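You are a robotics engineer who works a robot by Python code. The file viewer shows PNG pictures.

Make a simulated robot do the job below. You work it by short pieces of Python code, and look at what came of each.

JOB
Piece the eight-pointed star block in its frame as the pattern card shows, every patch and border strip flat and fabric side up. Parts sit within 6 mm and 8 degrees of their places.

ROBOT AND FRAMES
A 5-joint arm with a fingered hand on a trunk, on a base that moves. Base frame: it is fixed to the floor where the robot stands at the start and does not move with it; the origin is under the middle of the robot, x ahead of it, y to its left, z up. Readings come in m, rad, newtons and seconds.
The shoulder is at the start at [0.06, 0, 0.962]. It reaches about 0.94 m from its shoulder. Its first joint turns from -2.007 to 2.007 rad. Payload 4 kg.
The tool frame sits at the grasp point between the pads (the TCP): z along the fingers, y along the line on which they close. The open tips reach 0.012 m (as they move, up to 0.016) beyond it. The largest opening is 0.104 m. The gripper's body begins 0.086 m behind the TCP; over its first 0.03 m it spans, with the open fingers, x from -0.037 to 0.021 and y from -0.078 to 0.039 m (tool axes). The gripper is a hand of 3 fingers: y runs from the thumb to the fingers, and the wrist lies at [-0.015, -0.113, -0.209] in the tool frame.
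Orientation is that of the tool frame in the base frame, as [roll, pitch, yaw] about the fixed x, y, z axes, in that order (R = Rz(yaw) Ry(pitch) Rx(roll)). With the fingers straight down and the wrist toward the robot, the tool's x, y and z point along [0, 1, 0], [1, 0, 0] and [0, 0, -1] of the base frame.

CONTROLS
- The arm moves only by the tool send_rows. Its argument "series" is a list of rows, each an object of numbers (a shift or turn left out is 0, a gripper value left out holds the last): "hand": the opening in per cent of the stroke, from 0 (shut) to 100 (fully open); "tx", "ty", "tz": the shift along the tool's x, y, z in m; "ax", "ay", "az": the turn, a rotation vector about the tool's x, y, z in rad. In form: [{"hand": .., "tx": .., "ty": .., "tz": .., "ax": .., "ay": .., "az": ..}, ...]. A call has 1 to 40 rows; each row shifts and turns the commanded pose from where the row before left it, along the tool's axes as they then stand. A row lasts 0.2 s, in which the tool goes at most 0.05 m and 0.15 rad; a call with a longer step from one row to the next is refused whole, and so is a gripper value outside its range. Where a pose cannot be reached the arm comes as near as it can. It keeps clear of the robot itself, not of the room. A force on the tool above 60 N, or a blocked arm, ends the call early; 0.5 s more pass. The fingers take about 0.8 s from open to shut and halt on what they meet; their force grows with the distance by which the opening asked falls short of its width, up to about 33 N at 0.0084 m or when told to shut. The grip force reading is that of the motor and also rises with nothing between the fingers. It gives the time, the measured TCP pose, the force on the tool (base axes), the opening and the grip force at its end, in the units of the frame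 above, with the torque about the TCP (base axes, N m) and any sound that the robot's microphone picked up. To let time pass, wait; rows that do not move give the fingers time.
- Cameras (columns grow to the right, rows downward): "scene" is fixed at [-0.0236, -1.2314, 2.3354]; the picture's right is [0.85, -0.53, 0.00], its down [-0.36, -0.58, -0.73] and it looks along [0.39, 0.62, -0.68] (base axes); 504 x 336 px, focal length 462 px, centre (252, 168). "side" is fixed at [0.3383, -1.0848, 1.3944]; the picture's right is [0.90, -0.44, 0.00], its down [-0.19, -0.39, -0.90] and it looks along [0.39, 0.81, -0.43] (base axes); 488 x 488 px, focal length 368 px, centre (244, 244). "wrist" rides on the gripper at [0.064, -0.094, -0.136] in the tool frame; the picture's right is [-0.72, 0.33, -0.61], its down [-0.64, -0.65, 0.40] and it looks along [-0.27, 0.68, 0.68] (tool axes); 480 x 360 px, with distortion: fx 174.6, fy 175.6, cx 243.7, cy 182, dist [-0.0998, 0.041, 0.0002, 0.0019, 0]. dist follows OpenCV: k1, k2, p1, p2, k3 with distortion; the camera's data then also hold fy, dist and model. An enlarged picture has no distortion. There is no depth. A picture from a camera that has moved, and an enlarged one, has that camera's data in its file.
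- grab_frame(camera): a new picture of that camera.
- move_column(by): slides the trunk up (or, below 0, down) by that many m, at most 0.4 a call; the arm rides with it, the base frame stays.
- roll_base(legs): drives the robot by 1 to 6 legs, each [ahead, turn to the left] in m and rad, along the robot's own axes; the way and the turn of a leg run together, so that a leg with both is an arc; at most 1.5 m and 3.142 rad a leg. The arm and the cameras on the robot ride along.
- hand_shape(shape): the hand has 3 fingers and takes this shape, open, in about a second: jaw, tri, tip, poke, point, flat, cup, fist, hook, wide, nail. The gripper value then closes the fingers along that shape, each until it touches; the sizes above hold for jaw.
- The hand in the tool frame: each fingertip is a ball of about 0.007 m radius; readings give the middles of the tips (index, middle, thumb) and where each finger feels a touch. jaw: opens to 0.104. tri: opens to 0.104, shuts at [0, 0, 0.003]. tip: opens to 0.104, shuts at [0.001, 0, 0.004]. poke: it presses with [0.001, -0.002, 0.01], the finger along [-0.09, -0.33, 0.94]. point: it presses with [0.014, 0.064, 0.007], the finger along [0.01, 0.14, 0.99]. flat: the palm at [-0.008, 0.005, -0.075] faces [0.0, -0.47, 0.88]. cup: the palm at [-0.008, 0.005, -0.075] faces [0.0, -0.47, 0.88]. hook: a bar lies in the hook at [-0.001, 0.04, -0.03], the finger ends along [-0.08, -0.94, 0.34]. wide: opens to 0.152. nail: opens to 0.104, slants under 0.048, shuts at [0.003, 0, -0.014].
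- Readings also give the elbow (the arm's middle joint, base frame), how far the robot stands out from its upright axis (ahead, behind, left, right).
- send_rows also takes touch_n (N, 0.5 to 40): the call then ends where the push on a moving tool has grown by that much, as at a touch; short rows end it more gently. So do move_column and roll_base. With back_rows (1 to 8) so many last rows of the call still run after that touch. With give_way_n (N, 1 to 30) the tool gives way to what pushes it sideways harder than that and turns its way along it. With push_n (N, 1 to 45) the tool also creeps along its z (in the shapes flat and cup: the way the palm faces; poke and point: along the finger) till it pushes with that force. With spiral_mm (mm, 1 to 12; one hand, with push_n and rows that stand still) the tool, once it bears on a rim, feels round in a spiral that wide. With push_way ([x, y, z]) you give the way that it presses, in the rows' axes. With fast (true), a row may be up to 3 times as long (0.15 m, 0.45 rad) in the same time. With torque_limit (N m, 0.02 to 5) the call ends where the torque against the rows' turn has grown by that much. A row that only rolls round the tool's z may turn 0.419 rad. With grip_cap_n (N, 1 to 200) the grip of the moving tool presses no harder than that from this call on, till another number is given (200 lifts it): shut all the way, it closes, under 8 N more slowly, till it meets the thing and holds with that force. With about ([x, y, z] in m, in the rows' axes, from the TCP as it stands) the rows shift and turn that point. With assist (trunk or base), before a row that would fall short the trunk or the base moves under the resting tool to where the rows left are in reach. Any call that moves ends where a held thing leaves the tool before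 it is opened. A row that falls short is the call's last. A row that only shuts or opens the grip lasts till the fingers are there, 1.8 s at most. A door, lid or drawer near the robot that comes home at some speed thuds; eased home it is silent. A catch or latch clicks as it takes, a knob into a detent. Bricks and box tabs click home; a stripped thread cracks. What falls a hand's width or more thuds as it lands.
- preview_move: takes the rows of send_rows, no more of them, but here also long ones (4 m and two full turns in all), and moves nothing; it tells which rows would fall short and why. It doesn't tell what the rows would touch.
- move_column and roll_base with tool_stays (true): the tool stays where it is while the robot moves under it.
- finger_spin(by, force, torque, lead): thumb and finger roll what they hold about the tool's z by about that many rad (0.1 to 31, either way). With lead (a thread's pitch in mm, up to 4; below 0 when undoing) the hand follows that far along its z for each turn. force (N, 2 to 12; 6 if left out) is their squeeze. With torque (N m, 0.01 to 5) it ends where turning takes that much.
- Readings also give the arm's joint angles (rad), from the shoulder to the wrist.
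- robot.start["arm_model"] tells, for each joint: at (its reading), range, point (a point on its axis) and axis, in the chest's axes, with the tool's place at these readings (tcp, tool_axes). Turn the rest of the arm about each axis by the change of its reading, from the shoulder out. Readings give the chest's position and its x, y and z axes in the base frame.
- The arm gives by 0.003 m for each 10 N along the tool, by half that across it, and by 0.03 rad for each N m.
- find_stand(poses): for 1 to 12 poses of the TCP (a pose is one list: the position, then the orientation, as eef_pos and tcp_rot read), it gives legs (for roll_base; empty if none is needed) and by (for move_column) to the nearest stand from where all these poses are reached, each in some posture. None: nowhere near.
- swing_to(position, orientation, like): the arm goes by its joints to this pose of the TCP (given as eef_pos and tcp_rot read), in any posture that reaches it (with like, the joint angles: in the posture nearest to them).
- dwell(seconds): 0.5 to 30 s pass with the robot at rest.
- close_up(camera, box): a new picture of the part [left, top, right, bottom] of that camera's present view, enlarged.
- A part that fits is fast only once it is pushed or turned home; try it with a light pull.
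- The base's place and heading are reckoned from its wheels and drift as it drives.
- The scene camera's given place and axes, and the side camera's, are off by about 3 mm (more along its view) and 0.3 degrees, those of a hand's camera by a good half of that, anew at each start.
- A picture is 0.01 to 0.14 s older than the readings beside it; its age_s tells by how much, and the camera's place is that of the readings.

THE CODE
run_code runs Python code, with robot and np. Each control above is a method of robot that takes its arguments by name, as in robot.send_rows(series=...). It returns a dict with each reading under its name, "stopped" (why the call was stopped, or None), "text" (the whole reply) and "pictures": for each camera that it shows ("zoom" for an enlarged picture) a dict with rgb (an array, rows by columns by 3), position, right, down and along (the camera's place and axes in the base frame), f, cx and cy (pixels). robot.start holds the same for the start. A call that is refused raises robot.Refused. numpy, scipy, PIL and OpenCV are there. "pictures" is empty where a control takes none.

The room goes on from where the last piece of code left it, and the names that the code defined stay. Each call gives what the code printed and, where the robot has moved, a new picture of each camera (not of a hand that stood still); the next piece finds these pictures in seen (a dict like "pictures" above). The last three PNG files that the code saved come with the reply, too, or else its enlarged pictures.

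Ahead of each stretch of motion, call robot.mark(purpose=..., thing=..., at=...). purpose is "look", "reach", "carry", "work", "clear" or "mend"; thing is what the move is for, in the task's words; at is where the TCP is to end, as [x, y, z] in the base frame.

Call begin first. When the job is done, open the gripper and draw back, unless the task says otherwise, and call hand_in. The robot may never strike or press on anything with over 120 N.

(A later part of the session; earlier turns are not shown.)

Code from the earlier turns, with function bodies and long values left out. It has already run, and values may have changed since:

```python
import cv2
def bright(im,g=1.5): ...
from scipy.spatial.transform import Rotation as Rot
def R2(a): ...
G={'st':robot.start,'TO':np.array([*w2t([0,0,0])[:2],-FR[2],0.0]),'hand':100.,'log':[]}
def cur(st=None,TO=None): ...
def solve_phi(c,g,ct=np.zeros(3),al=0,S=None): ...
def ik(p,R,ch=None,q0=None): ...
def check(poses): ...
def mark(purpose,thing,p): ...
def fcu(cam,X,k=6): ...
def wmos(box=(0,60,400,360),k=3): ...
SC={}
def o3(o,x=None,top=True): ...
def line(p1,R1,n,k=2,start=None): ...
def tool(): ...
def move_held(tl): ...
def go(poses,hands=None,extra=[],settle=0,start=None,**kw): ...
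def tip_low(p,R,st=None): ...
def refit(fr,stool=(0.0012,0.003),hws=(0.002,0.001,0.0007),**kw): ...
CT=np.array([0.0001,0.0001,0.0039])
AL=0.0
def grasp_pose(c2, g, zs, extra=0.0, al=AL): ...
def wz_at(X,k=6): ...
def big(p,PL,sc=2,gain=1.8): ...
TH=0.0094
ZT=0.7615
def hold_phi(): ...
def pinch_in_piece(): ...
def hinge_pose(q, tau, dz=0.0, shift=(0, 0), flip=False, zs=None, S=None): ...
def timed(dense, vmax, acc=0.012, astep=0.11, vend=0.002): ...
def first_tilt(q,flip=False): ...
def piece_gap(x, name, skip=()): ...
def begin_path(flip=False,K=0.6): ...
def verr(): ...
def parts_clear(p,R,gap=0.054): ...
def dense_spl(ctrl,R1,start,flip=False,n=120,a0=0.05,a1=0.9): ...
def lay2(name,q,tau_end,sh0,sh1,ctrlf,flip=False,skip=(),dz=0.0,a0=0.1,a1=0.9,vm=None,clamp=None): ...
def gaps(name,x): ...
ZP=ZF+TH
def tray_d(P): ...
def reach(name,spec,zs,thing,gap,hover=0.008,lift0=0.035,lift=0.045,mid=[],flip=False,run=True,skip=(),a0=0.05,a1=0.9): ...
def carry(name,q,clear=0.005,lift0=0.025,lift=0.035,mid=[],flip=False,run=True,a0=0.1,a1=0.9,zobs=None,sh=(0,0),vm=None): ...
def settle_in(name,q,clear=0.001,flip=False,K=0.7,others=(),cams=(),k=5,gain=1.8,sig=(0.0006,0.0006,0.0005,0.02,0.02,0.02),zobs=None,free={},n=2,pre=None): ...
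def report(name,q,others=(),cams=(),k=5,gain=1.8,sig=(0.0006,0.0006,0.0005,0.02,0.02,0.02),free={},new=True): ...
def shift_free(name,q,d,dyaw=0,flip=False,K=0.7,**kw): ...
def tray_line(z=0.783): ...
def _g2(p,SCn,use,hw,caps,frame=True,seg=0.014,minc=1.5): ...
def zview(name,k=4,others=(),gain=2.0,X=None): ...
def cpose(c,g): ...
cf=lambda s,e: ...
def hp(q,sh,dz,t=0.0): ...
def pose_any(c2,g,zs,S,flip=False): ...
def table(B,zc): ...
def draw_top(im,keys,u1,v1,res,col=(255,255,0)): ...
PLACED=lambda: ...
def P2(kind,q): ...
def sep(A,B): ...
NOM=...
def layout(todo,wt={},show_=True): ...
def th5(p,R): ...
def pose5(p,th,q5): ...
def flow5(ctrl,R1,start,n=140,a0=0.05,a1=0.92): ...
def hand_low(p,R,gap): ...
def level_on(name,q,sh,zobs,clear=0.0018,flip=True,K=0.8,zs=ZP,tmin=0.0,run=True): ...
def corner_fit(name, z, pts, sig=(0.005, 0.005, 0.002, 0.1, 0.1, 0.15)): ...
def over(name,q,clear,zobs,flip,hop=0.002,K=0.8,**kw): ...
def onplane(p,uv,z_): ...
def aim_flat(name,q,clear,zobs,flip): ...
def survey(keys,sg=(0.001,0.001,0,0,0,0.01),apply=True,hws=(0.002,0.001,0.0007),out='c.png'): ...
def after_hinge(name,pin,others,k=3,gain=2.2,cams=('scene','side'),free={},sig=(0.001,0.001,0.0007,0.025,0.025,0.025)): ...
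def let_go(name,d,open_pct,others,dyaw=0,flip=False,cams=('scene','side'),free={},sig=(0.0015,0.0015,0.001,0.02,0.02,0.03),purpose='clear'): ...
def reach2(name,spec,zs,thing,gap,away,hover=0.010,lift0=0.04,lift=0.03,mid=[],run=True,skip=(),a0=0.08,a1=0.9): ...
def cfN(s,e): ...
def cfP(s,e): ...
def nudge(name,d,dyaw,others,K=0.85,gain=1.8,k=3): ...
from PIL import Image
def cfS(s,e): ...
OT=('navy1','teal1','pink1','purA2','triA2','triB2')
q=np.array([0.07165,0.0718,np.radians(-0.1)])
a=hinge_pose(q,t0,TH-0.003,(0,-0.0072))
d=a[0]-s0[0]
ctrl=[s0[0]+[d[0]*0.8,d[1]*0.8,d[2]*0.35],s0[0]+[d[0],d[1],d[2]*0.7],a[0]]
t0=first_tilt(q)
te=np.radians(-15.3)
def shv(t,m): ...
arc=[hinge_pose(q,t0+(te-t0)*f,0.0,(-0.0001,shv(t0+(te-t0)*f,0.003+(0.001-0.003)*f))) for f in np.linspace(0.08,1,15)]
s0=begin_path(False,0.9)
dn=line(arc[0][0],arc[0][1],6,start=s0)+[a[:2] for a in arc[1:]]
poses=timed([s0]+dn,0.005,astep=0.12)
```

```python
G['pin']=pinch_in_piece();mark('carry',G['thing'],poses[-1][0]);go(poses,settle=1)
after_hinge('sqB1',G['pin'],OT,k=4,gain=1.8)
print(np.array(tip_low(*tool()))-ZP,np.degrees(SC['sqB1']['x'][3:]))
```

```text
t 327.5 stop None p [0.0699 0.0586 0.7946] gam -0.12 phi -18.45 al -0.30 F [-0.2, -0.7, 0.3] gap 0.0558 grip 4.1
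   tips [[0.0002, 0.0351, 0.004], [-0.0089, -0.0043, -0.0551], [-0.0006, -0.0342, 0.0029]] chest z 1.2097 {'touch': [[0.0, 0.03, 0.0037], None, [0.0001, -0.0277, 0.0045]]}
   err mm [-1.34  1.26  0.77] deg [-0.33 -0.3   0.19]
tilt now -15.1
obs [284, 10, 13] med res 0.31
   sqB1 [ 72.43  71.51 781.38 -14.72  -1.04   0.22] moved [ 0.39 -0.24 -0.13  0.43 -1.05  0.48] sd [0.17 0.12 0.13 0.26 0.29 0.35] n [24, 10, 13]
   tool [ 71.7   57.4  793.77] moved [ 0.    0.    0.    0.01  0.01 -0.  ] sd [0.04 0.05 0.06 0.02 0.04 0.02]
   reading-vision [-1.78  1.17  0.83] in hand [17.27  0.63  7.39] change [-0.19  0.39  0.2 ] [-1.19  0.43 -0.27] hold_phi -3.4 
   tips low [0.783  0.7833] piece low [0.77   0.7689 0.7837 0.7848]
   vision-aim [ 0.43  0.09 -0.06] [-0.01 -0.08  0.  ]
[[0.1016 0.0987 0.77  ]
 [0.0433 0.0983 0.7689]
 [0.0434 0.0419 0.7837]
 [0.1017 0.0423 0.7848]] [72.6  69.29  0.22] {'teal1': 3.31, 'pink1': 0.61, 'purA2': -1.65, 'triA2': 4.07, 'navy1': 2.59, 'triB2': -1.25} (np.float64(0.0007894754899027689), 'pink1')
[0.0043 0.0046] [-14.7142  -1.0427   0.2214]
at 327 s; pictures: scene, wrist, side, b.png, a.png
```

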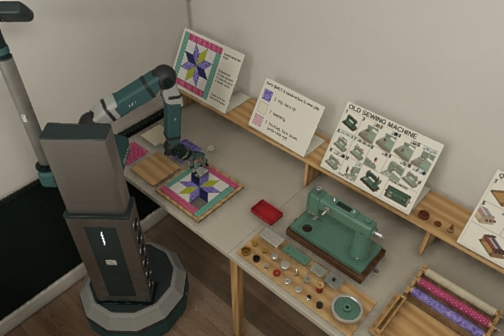

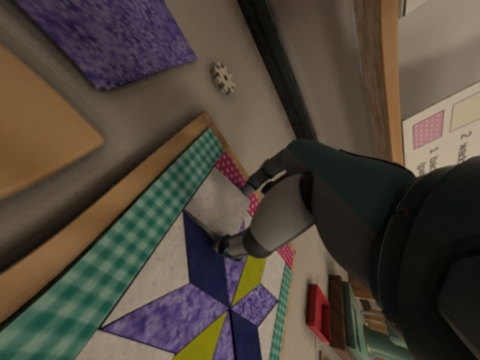

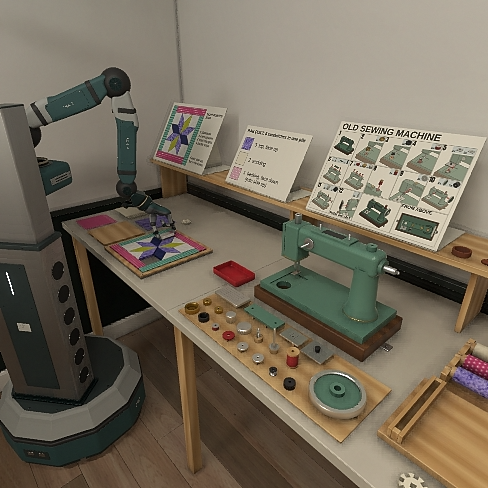

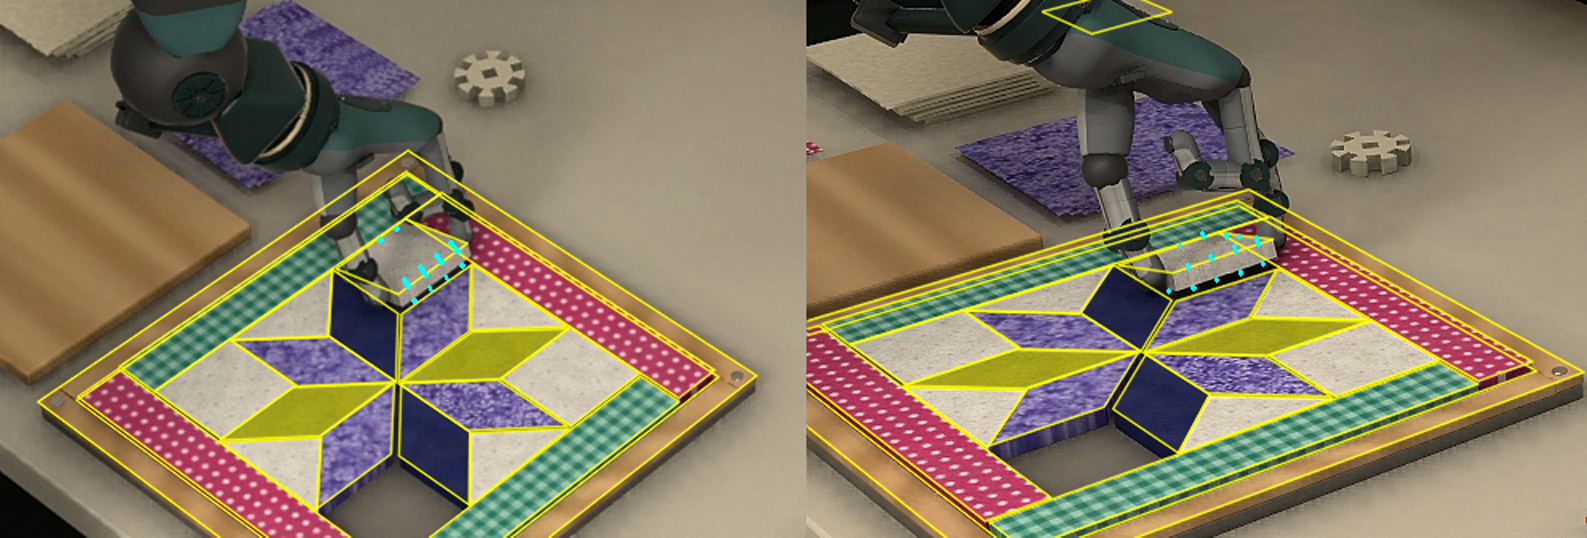

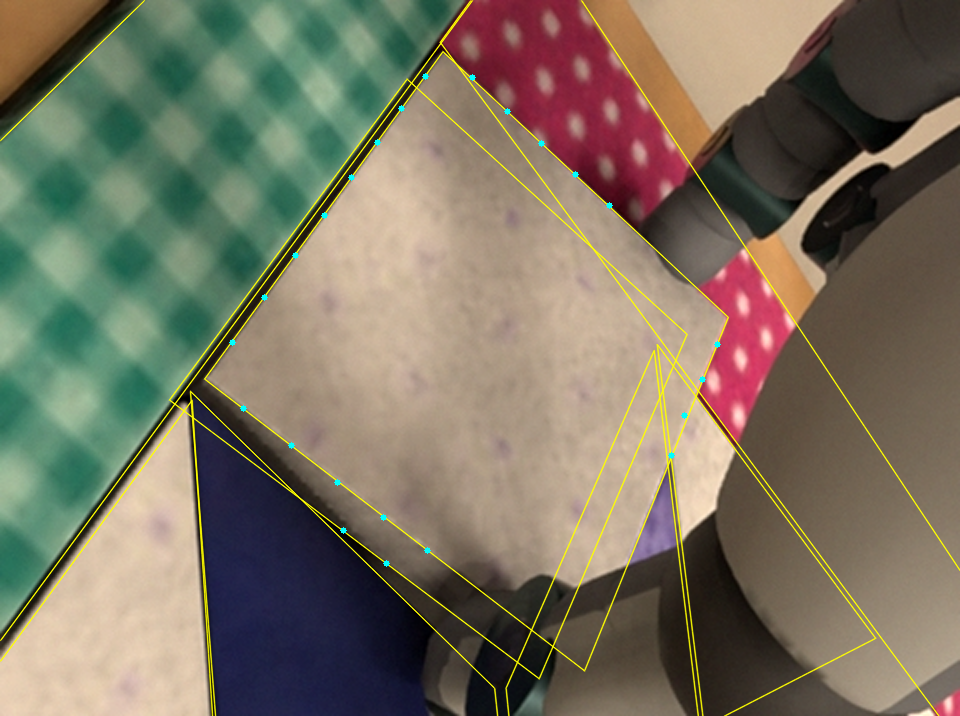

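```python
G['fine']=('sqB1',)
let_go('sqB1',np.array([-0.0007,0.0022,-0.0005]),63,OT)
print(gaps('sqB1',SC['sqB1']['x']))
```

```text
move [-0.7   2.19 -0.5 ] [0.18 0.   0.02]
t 329.0 stop None p [0.0707 0.0604 0.7937] gam -0.10 phi -18.22 al -0.36 F [0.0, -0.3, 0.4] gap 0.0679 grip 0.0
   tips [[-0.0001, 0.0397, 0.0038], [-0.0093, -0.0035, -0.0482], [0.0005, -0.0408, 0.0036]] chest z 1.2097 {}
   err mm [-0.34  0.85  0.42] deg [-0.28 -0.28  0.18]
obs [290, 10, 12] med res 0.29
   sqB1 [ 71.97  71.3  773.63   0.03  -0.05   0.1 ] moved [ 0.07 -0.19 -0.37  0.03 -0.05 -0.12] sd [0.14 0.11 0.12 0.2  0.24 0.28] n [28, 10, 12]
   tool [ 71.13  59.55 792.67] moved [-0.   -0.   -0.01  0.    0.01 -0.  ] sd [0.04 0.05 0.06 0.02 0.04 0.02]
   gaps {'teal1': 1.37, 'pink1': 1.3, 'purA2': 0.42, 'triA2': 2.72, 'navy1': 1.9, 'triB2': 0.7}
[[0.1011 0.1005 0.769 ]
 [0.0428 0.1004 0.7689]
 [0.0429 0.0421 0.7689]
 [0.1012 0.0422 0.7689]]
{'teal1': 1.37, 'pink1': 1.3, 'purA2': 0.42, 'triA2': 2.72, 'navy1': 1.9, 'triB2': 0.7}
at 329 s; pictures: scene, wrist, side, b.png, a.png
```

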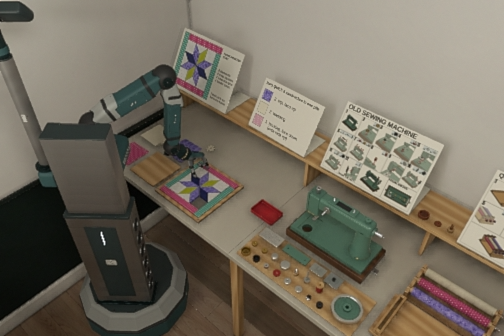

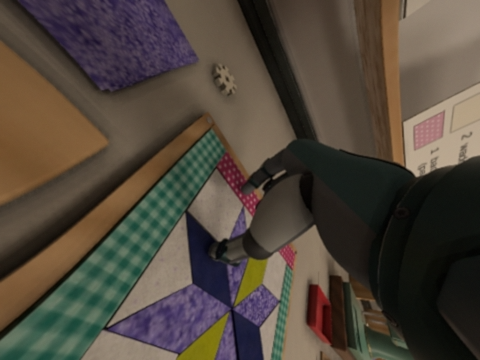

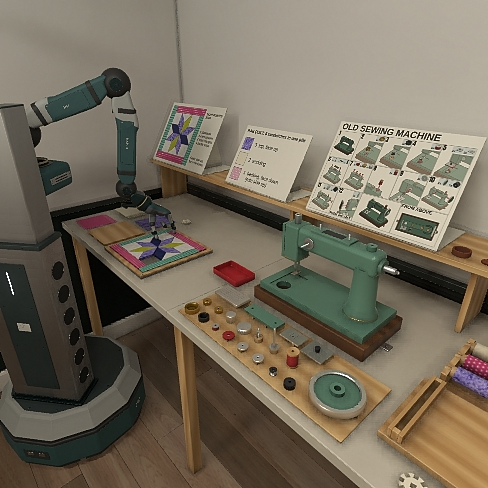

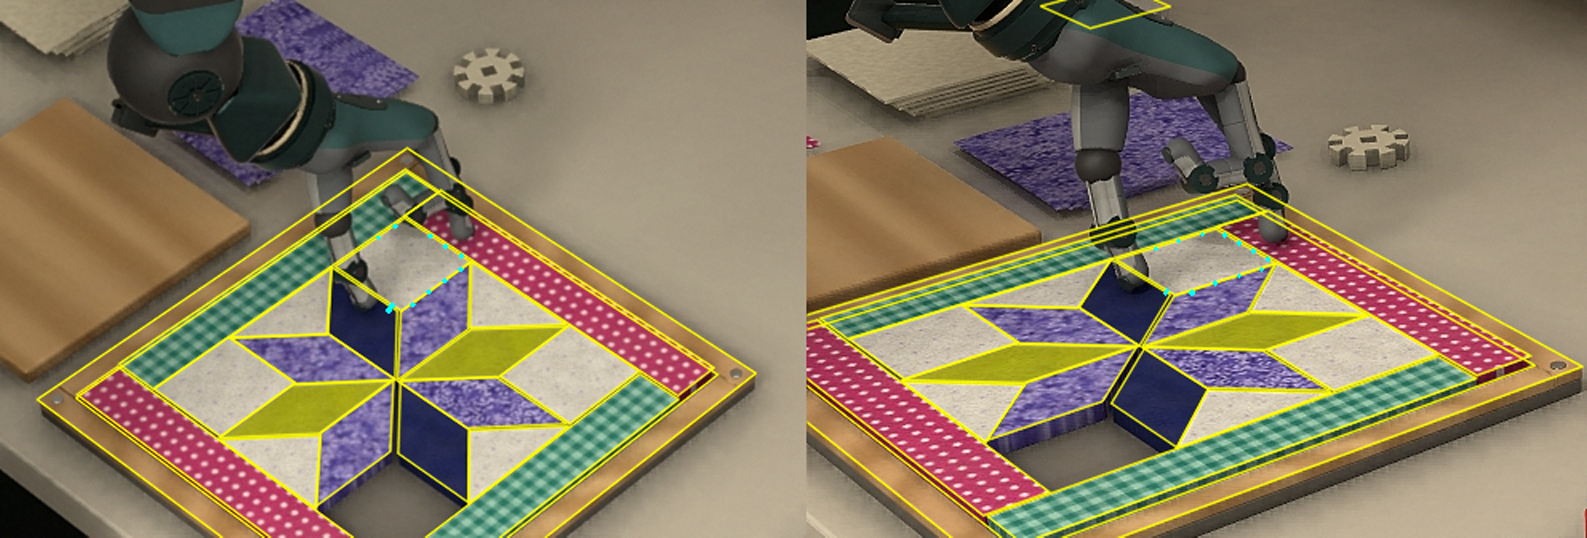

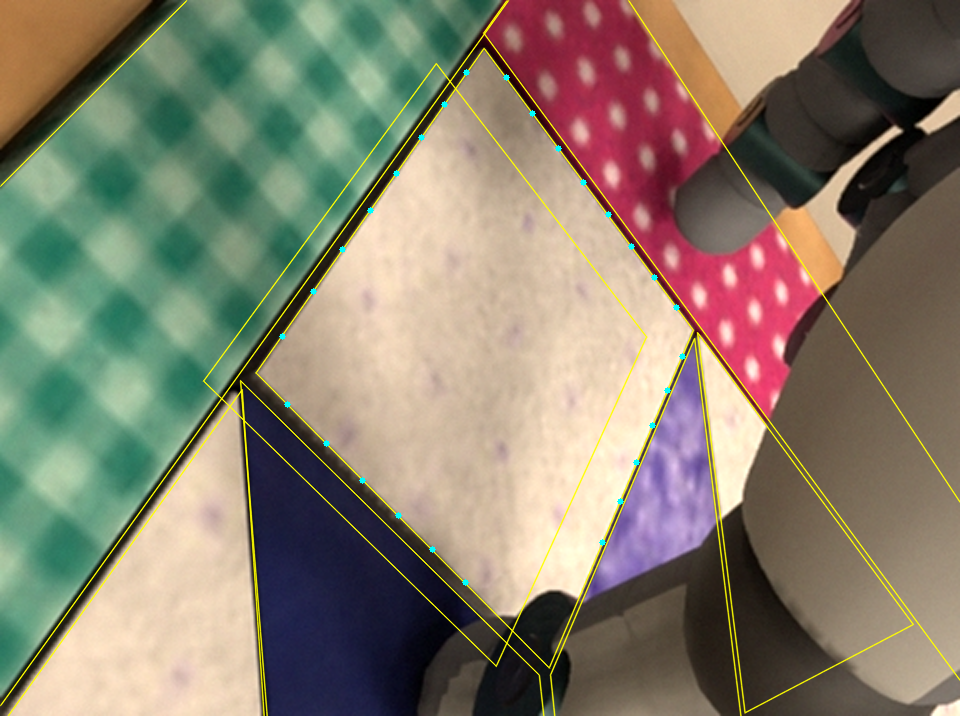

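```python
G['fine']=('sqB2',)
LY=layout({k:NOM[k] for k in ['sqN']})
q=LY['sqN']
for g in (3,93,-87):
    try:
        p,R,ph=grasp_pose(SC['sqB2']['x'][:2],np.radians(g),ZT,0.0005);print('pick',g,np.round(np.degrees(ph),1),np.round(ik(p,R)[0],2),parts_clear(p,R,0.067),hand_low(p,R,0.067)-ZT)
    except Exception as e: print(g,e)
for g in (0,90,-90):
    try:
        p,R,ph=grasp_pose(q[:2],np.radians(g),ZP,0.004);print('place',g,np.round(np.degrees(ph),1),np.round(ik(p,R)[0],2),hand_low(p,R,0.067)-ZP)
    except Exception as e: print(g,e)
pcs=[fcu(cm,np.array([0.235,0.465,0.77]),6) for cm in ('scene','side')]
```

```text
sqN [-71.37 -71.03   0.06] {'teal2': 2.2, 'pink2': 2.0, 'triA1': 2.1, 'navy2': 2.1, 'triB1': 2.4}
pick 3 14.1 [ 0.35  1.21  1.59 -0.34  0.4 ] [0.0911 0.0883 0.0838 0.1158 0.0609 0.0649] -0.00033559086516454784
93 f(a) and f(b) must have different signs
-87 f(a) and f(b) must have different signs
place 0 -51.2 [ 1.51  1.31  2.35 -1.56 -1.12] 0.0023777856773155026
place 90 51.3 [ 1.48  1.59  0.87  1.73 -2.02] 0.0029995857127463887
place -90 31.1 [ 1.68  1.18  2.37 -1.23  0.79] 0.003148327426252484
at 329 s; pictures: 2351_zoom.png, 2352_zoom.png
```

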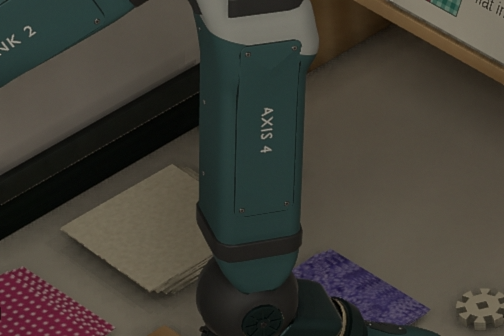

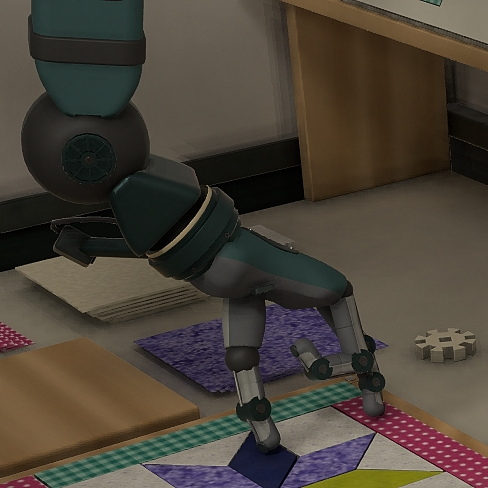

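```python
SQN=(np.array([0.003,0.017]),0.0)
poses=reach2('sqB2',SQN,ZT,'last cream corner square patch',0.067,(0,0),hover=0.02,lift0=0.04,lift=0.03,run=True,skip=('sqB1',))
SC['sqB2']['x'][:2]=[0.2402,0.4712]
p,R=cur();G['pics']=[wmos((60,60,400,340))]+[fcu(cm,SC['sqB2']['x'][:3],6) for cm in ('scene','side')]
refit({'sqB2':[0.002,0.002,0.0002,0.002,0.002,0.04]},stool=(0.001,0.003),hws=(0.003,0.002,0.001,0.0007),tool=(p+[0.0012,-0.0026,0.0003],R));verr();zview('sqB2',k=4,gain=2.6)
```

```text
n 17 bad [] q_end [ 0.3223  1.1705  1.5979 -0.3183  0.4265] wrist dist 0.353 0.538
phi 15.3 clear [0.0739 0.0661 0.0593 0.1034 0.047  0.051 ] tray 0.3228 pieces (0.0087, 'navy1') first rows [array([0.4, 1. , 8.5]), array([ 5.2, 12.8, 23.1])]
t 333.1 stop None p [0.2444 0.4872 0.7914] gam 3.09 phi 15.13 al -0.02 F [-0.6, -0.6, -0.2] gap 0.068 grip 0.0
   tips [[-0.0001, 0.0397, 0.0038], [-0.0092, -0.0039, -0.0466], [0.0005, -0.0408, 0.0036]] chest z 1.2097 {}
   err mm [ 0.37 -0.02 -1.64] deg [-0.17 -0.03  0.09]
obs [14, 19, 22] med res 0.19
   sqB2 [240.33 470.32 766.03  -0.02  -0.01   0.65] moved [ 0.13 -0.88 -0.11 -0.01 -0.01 -2.35] sd [0.22 0.31 0.16 0.1  0.11 0.33] n [14, 19, 22]
   tool [246.02 484.56 791.92] moved [ 0.39 -0.02  0.22  0.   -0.01  0.01] sd [0.58 0.35 0.79 0.17 0.17 0.17]
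   vision-aim [ 1.96 -2.64 -1.11] [-0.17 -0.04  0.11]
at 333 s; pictures: scene, wrist, side, b.png, a.png
```

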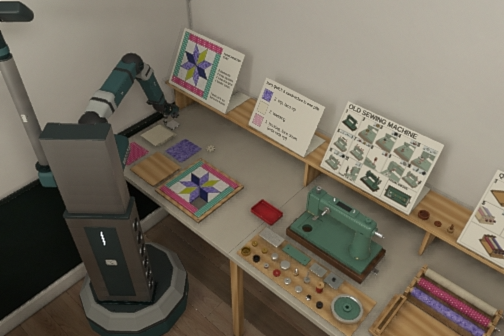

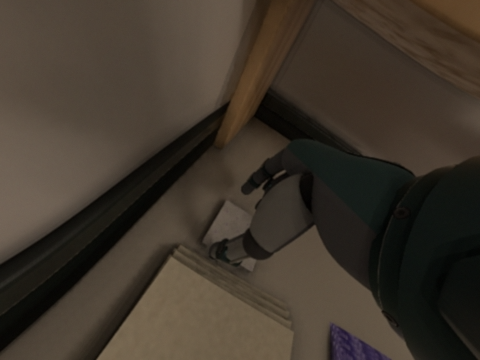

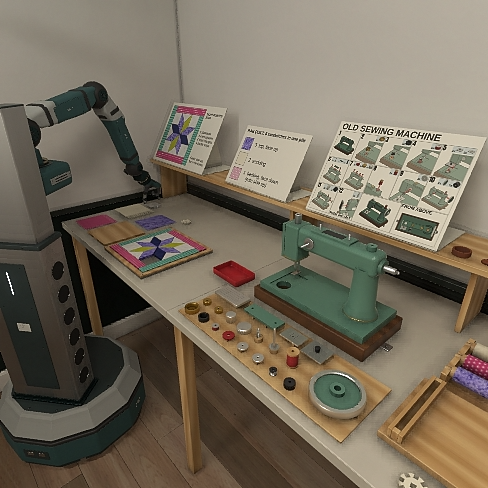

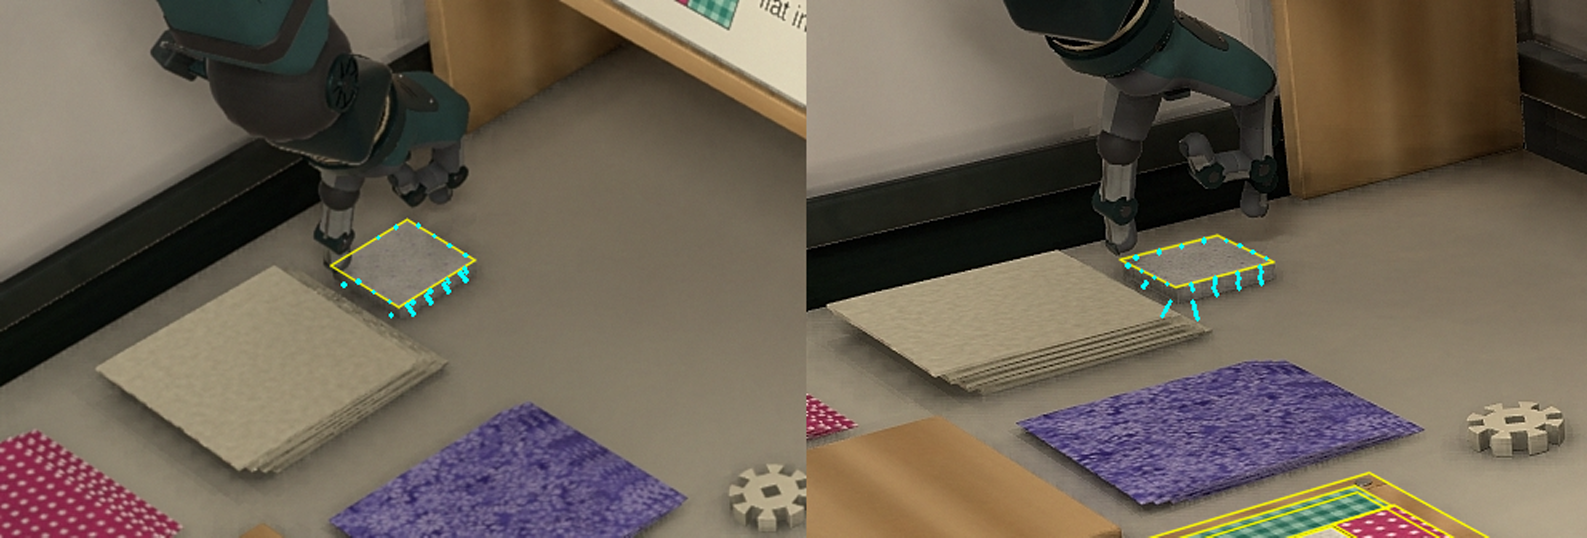

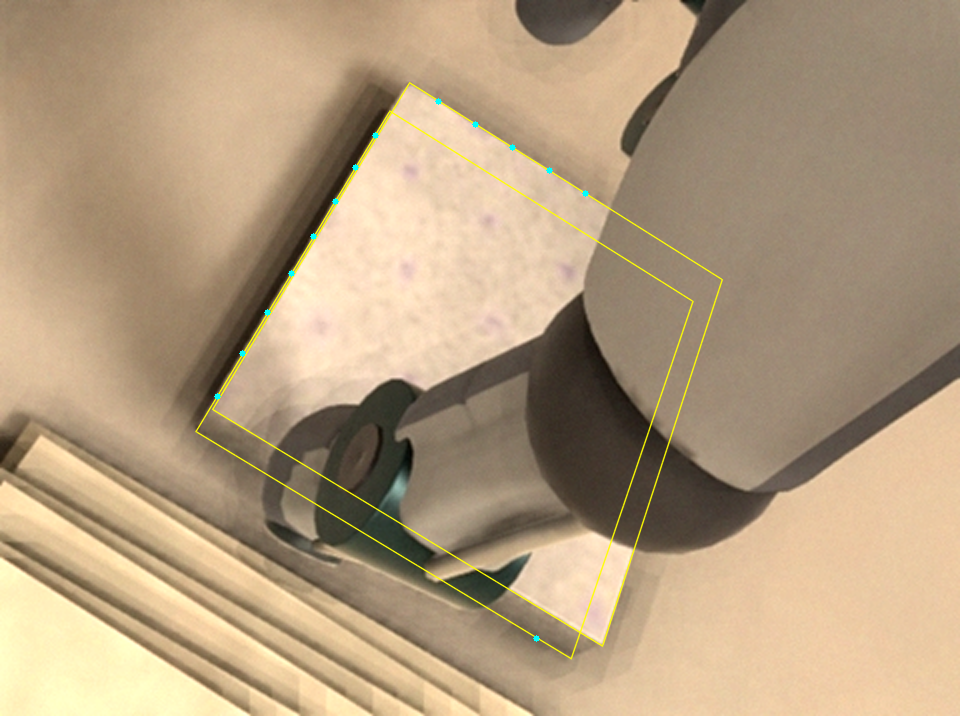

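```python
z=wz_at(SC['sqB2']['x'][:3],k=4)
for nm,pts,h in [('sheet1 top',[(40,433),(280,572),(520,712)],0.003),('sheet1 if 1.5',[(40,433),(280,572),(520,712)],0.0015),('sheet2',[(15,475),(230,596),(430,712)],0.006),('sheet3',[(3,530),(170,625),(320,712)],0.009)]:
    print(nm,[np.round(onplane(z,uv,ZT+h)[:2]*1e3,1).tolist() for uv in pts])
p,R=tool();th=p+R@np.array(G['st']['fingertips'][2]);ix=p+R@np.array(G['st']['fingertips'][0]);print(np.round(th,4),np.round(ix,4),np.round(o3(SC['sqB2']),4))
z2=wz_at(np.array([0.203,0.49,ZT]),k=6);Image.fromarray(big(z2,[o3(SC['sqB2'],top=False)]+[np.array([[u,0.44,ZT+0.003],[u,0.54,ZT+0.003]]) for u in (0.195,0.2)],sc=2,gain=2.8)).save('a.png')
```

```text
sheet1 top [[199.8, 515.4], [200.7, 481.2], [201.5, 446.0]]
sheet1 if 1.5 [[200.2, 515.5], [201.1, 481.0], [202.0, 445.5]]
sheet2 [[193.5, 514.7], [194.6, 485.6], [195.2, 457.6]]
sheet3 [[187.3, 512.1], [187.9, 490.4], [188.3, 470.4]]
[0.2052 0.4838 0.7886] [0.2856 0.4876 0.7882] [[0.2691 0.4998 0.7707]
 [0.2108 0.4991 0.7707]
 [0.2115 0.4408 0.7707]
 [0.2698 0.4415 0.7707]]
at 333 s; pictures: a.png
```

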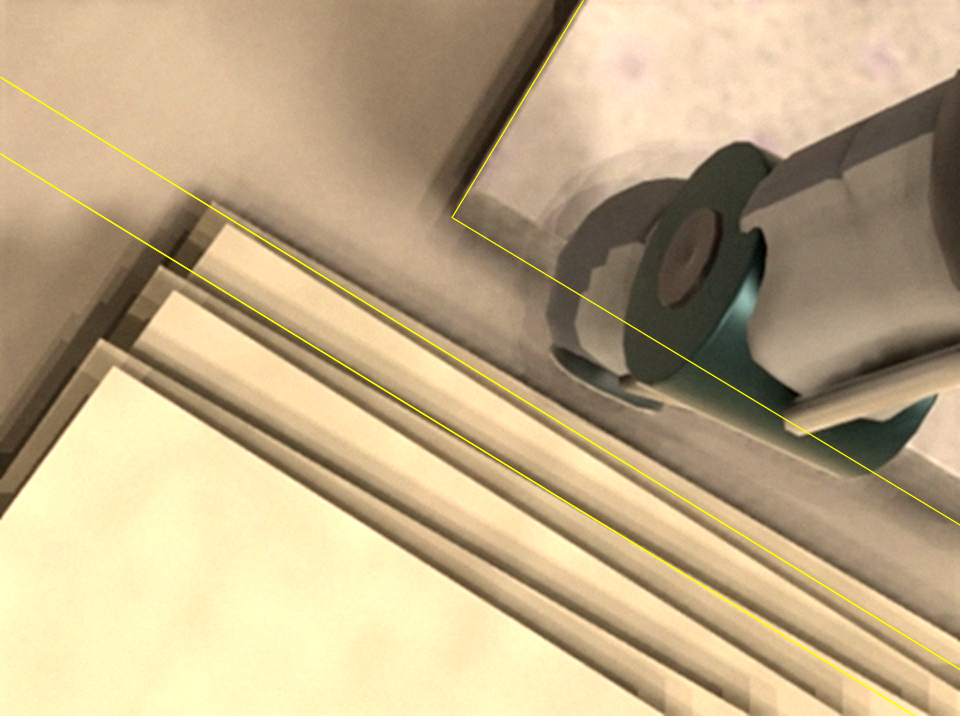

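```python
x=SC['sqB2']['x'];g=x[5];yv=R2(g)@[1,0];xv=R2(g)@[0,1]
def PZ(du,zc): 
    c=x[:2]+yv*du+xv*0.0165;return solve_phi(np.r_[c,ZT+zc],g,CT,AL)[:2]
du0=-0.02915-0.0082+0.0406
way=[PZ(du0-0.0003,0.0205),PZ(du0,0.0150),PZ(du0,0.0112),PZ(du0+0.003,0.0108),PZ(du0+0.0062,0.0106),PZ(du0+0.0055,0.0087)]
s0=begin_path(False,0.85);assert check(way)
for w in way: print(np.round((w[0]-s0[0])*1e3,1),np.round((w[0]+w[1]@np.array(G['st']['fingertips'][2])-[0,0,ZT])*1e3,1),np.round((w[0]+w[1]@np.array(G['st']['fingertips'][0])-[0,0,ZT])*1e3,1))
print(parts_clear(*way[-1],0.067))
mark('reach',G['thing'],way[-1][0]);go(way,settle=1)
p,R=cur();SC['sqB2']['x'][:2]+=yv*0.005
G['pics']=[wmos((60,60,400,340))]+[fcu(cm,SC['sqB2']['x'][:3],6) for cm in ('scene','side')]
refit({'sqB2':[0.003,0.002,0.0002,0.002,0.002,0.08]},stool=(0.001,0.003),hws=(0.003,0.002,0.001,0.0007),tool=(p+[0.0015,-0.0026,0.0004],R));verr();zview('sqB2',k=4,gain=2.6);print(np.array(tip_low(*tool()))-ZT)
```

```text
n 6 bad [] q_end [ 0.3292  1.2283  1.5541 -0.3428  0.4709] wrist dist 0.537 0.547
[-2.7  0.6 -6.4] [202.2 486.7  20.9] [282.7 487.1  20.5]
[ -2.4   0.7 -11.9] [202.5 486.7  15.4] [283.  487.1  15. ]
[ -2.4   0.7 -15.7] [202.5 486.7  11.6] [283.  487.1  11.2]
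[  0.6   0.7 -16.1] [205.5 486.7  11.2] [286.  487.1  10.8]
[  3.8   0.7 -16.3] [208.7 486.8  11. ] [289.2 487.2  10.6]
[  3.1   0.7 -18.2] [208.  486.8   9.1] [288.5 487.2   8.7]
[0.0737 0.0742 0.0817 0.1063 0.0489 0.0529]
t 335.0 stop None p [0.2463 0.4912 0.7741] gam 1.08 phi 16.90 al 0.14 F [-1.4, -0.8, 6.9] gap 0.0675 grip 0.0
   tips [[-0.0001, 0.0397, 0.0038], [-0.0092, -0.0039, -0.0466], [-0.0004, -0.0422, 0.0027]] chest z 1.2097 {}
   err mm [-2.49  5.54  0.2 ] deg [-0.14  0.14  0.43]
obs [12, 17, 18] med res 0.29
   sqB2 [242.22 470.63 765.85  -0.03  -0.01   0.14] moved [-3.1   0.25 -0.18 -0.01  0.   -0.51] sd [0.25 0.32 0.16 0.11 0.11 0.39] n [12, 17, 18]
   tool [247.48 487.21 774.3 ] moved [-0.33 -1.41 -0.2  -0.01  0.    0.  ] sd [0.65 0.34 0.8  0.17 0.17 0.17]
   vision-aim [-1.32  1.53  0.4 ] [-0.14  0.14  0.43]
[0.002  0.0023]
at 335 s; pictures: scene, wrist, side, b.png, a.png
```

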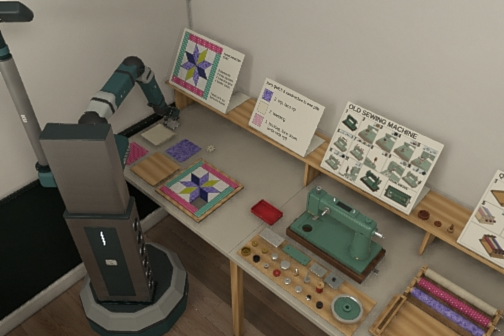

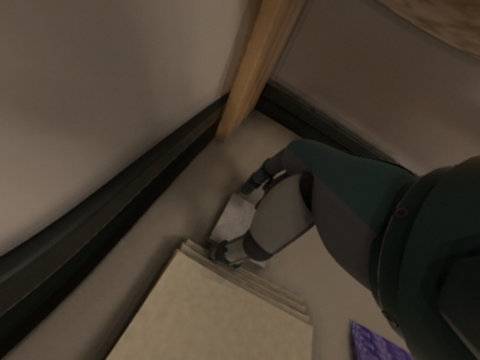

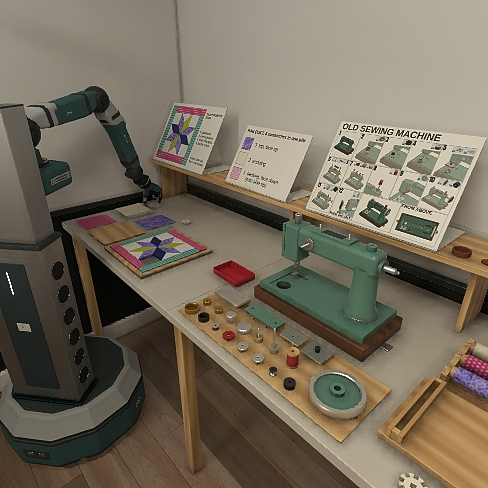

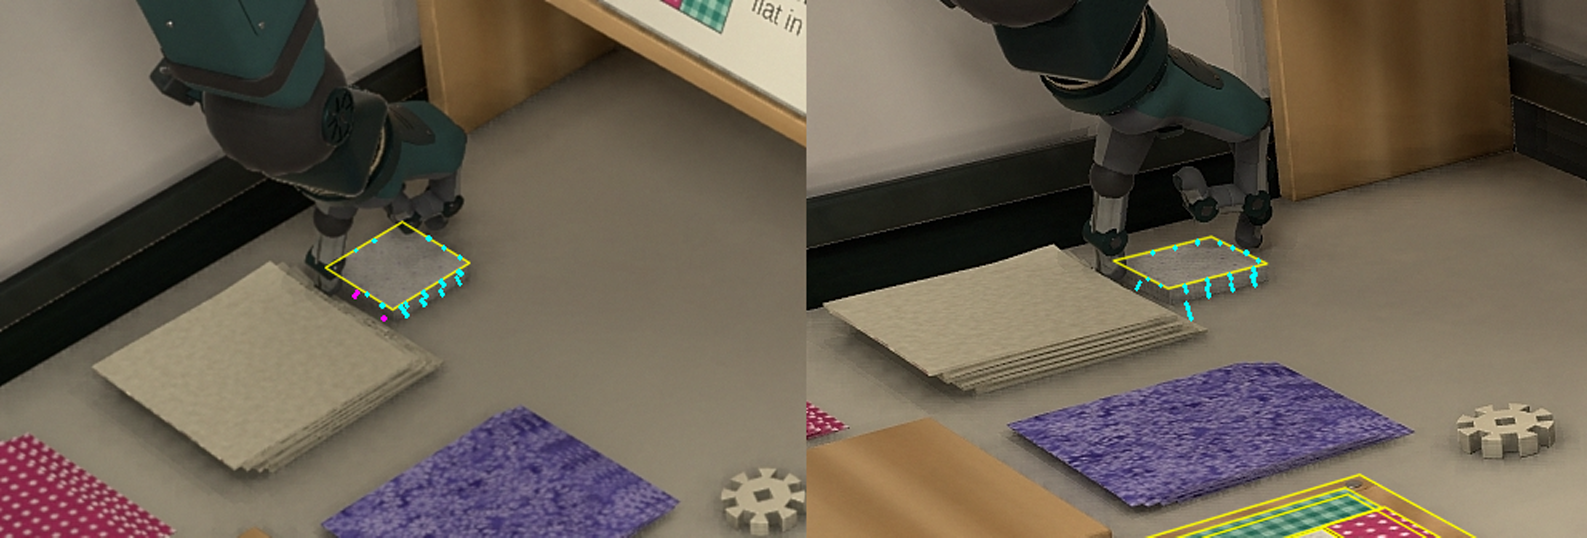

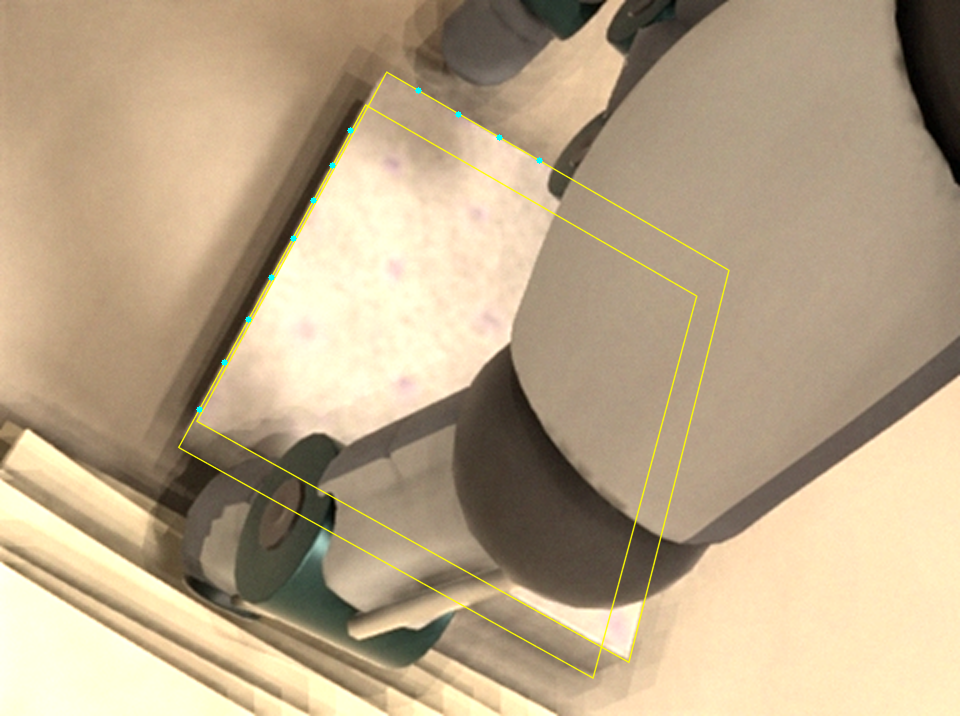

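```python
p,R=tool();th=p+R@np.array(G['st']['fingertips'][2]);print(np.round(th-[0,0,ZT],4),G['TO'])
z=wz_at(SC['sqB2']['x'][:3],k=4)
for uv in [(186,575),(215,598),(250,615),(183,520)]: print(uv,[np.round(onplane(z,uv,ZT+h)[:2]*1e3,1).tolist() for h in (0.002,0.004,0.008,0.012)])
for nm,pts,h in [('sheet1 top',[(12,422),(555,712)],0.002)]: print(nm,[np.round(onplane(z,uv,ZT+h)[:2]*1e3,1).tolist() for uv in pts])
z2=wz_at(th-[0.004,0,0.004],k=6);A=big(z2,[o3(SC['sqB2'],top=False)]+[np.array([[u,0.44,ZT+0.002],[u,0.54,ZT+0.002]]) for u in (0.2008,)],sc=2,gain=2.8);Image.fromarray(A).save('a.png')
ims=[]
for cm in ('scene','side'):
    pc=fcu(cm,th,12);im=bright(pc['rgb'],2.0);im=im[(im.shape[0]-336)//2:][:336];ims.append(im)
Image.fromarray(cv2.resize(np.hstack(ims),None,fx=1.6,fy=1.6,interpolation=cv2.INTER_CUBIC)).save('b.png')
```

```text
[0.2053 0.4868 0.0102] [-0.6175 -0.0221 -0.2771 -0.0001]
(186, 575) [[200.0, 492.1], [199.3, 492.3], [198.1, 492.7], [196.8, 493.1]]
(215, 598) [[199.3, 488.0], [198.7, 488.3], [197.5, 488.7], [196.2, 489.2]]
(250, 615) [[199.6, 483.6], [198.9, 483.9], [197.7, 484.5], [196.4, 485.1]]
(183, 520) [[205.1, 495.3], [204.4, 495.5], [203.0, 495.8], [201.6, 496.0]]
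sheet1 top [[205.3, 518.0], [206.6, 445.8]]
at 335 s; pictures: a.png, b.png
```

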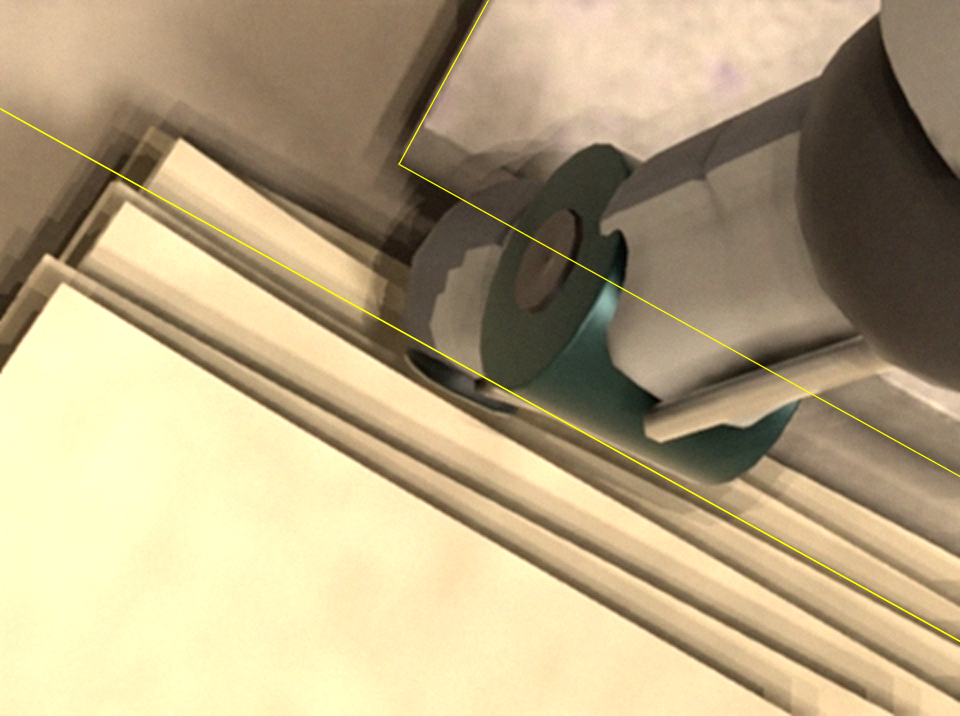

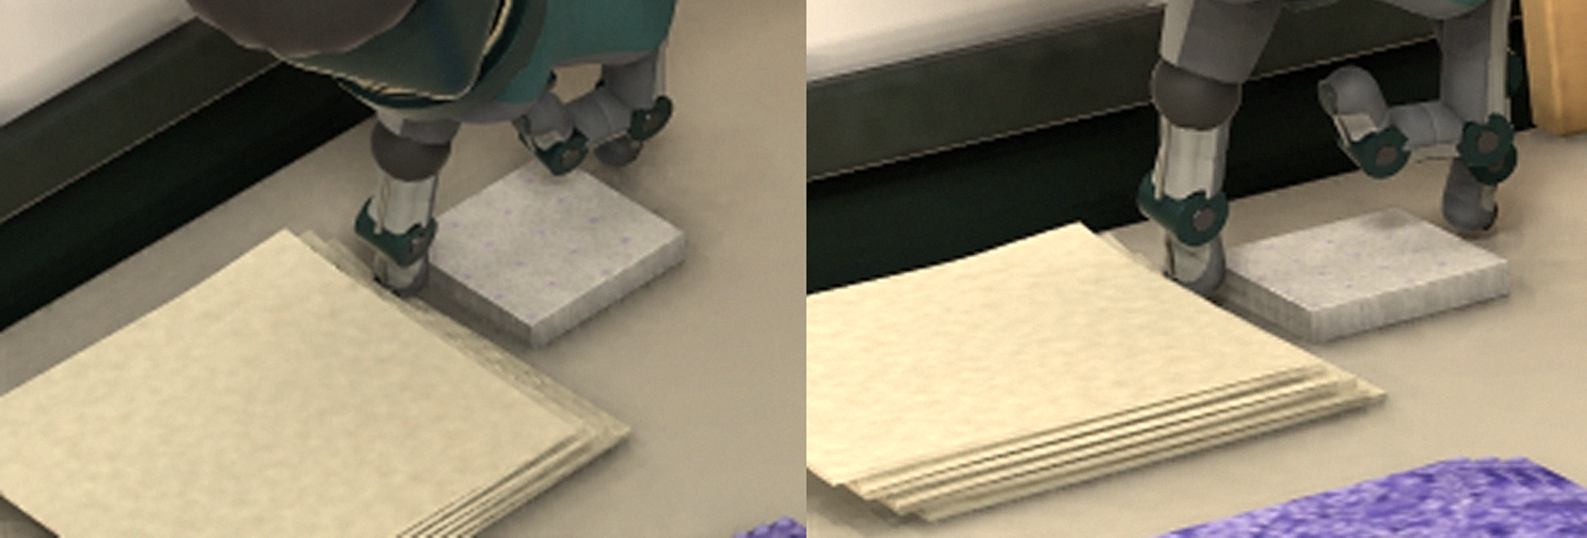

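```python
z3_=wz_at(np.array([0.31,0.52,ZT]),k=3);A=big(z3_,[o3(SC['sqB2'],top=False)]+[np.array([[u,0.46,ZT],[u,0.56,ZT]]) for u in (0.30,0.32)]+[np.array([[0.28,v,ZT],[0.36,v,ZT]]) for v in (0.5,0.52)],sc=2,gain=2.8);Image.fromarray(A).save('a.png')
```

```text
at 335 s; pictures: a.png
```

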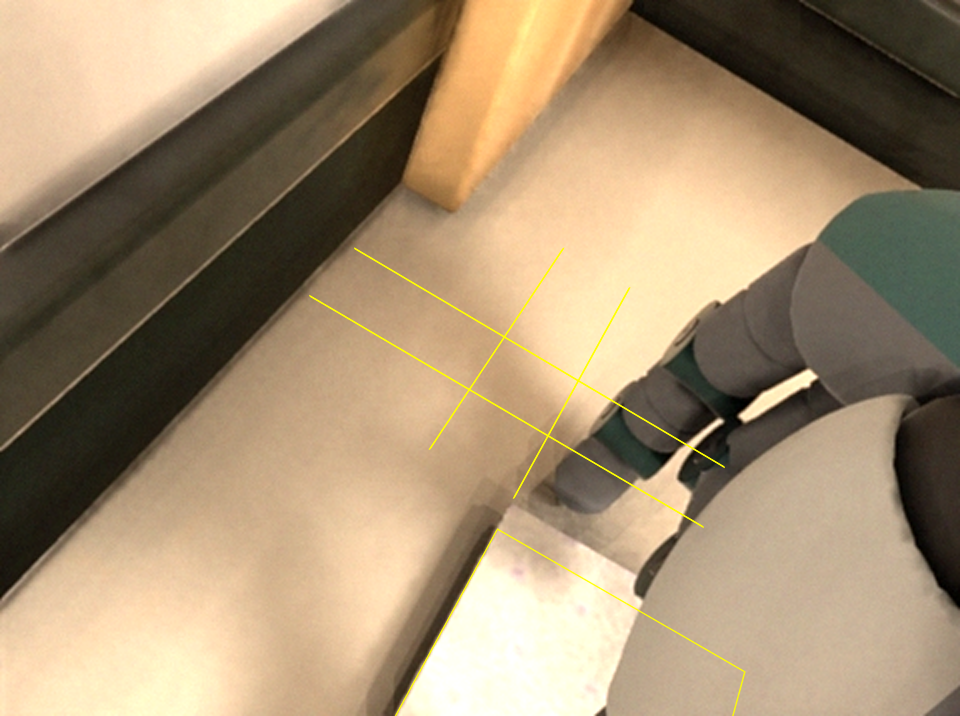

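```python
x=SC['sqB2']['x'].copy();g=x[5];p,R=tool();c0=p+R@CT;print(np.round(c0-[0,0,ZT],4))
def PC(du,dv,zc): return solve_phi(np.r_[c0[0]+du,c0[1]+dv,ZT+zc],g,CT,AL)[:2]
zc=c0[2]-ZT+0.0026
way=[PC(-0.0003,0,zc+0.0005),PC(0.004,-0.002,zc),PC(0.0095,-0.005,zc),PC(0.015,-0.008,zc),PC(0.0125,-0.008,zc)]
G['aim']=None;s0=begin_path(False,1.0);assert check(way)
for w in way: print(np.round((w[0]-s0[0])*1e3,1),np.round((w[0]+w[1]@np.array(G['st']['fingertips'][2])-[0,0,ZT])*1e3,1))
print(np.round((s0[0]-p)*1e3,2))
```

```text
[0.2475 0.4884 0.0091]
n 5 bad [] q_end [ 0.3448  1.2322  1.5237 -0.3134  0.4621] wrist dist 0.545 0.556
[-0.6 -0.4  5.1] [204.9 487.5  13.2]
[ 3.7 -2.4  4.6] [209.2 485.5  12.7]
[ 9.2 -5.4  4.6] [214.7 482.5  12.7]
[14.7 -8.3  4.6] [220.2 479.5  12.7]
[12.2 -8.3  4.6] [217.7 479.5  12.7]
[ 0.23  0.35 -2.  ]
at 335 s; pictures: none, as the robot has not moved
```

```python
mark('mend',G['thing'],way[-1][0]);go(way,settle=1)
p,R=cur();SC['sqB2']['x'][:2]+=[0.0135,-0.007]
G['pics']=[wmos((60,60,400,340))]+[fcu(cm,SC['sqB2']['x'][:3],6) for cm in ('scene','side')]
refit({'sqB2':[0.004,0.004,0.0002,0.002,0.002,0.15]},stool=(0.001,0.003),hws=(0.005,0.003,0.002,0.001,0.0007),tool=(p+[0.0012,-0.0035,0.0003],R));verr();zview('sqB2',k=3,gain=2.6);print(np.array(tip_low(*tool()))-ZT)
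```

```text
t 336.4 stop None p [0.2594 0.4795 0.7771] gam -0.01 phi 16.90 al -0.42 F [-0.3, -0.2, -0.4] gap 0.0656 grip 0.1
   tips [[-0.0001, 0.0397, 0.0038], [-0.0092, -0.0039, -0.0466], [0.0003, -0.0399, 0.0029]] chest z 1.2097 {}
   err mm [-0.55  0.27  0.2 ] deg [ 0.21 -0.42 -0.15]
obs [14, 15, 19] med res 0.25
   sqB2 [257.45 465.06 765.81  -0.03  -0.    -3.4 ] moved [ 1.73  1.43 -0.04 -0.01  0.01 -3.54] sd [0.24 0.34 0.16 0.11 0.11 0.33] n [14, 15, 19]
   tool [260.52 476.34 777.64] moved [-0.08  0.34  0.24  0.   -0.01  0.01] sd [0.5  0.36 0.63 0.17 0.17 0.17]
   vision-aim [ 0.57 -2.89  0.74] [ 0.21 -0.42 -0.14]
[0.0058 0.0053]
at 336 s; pictures: scene, wrist, side, b.png, a.png
```

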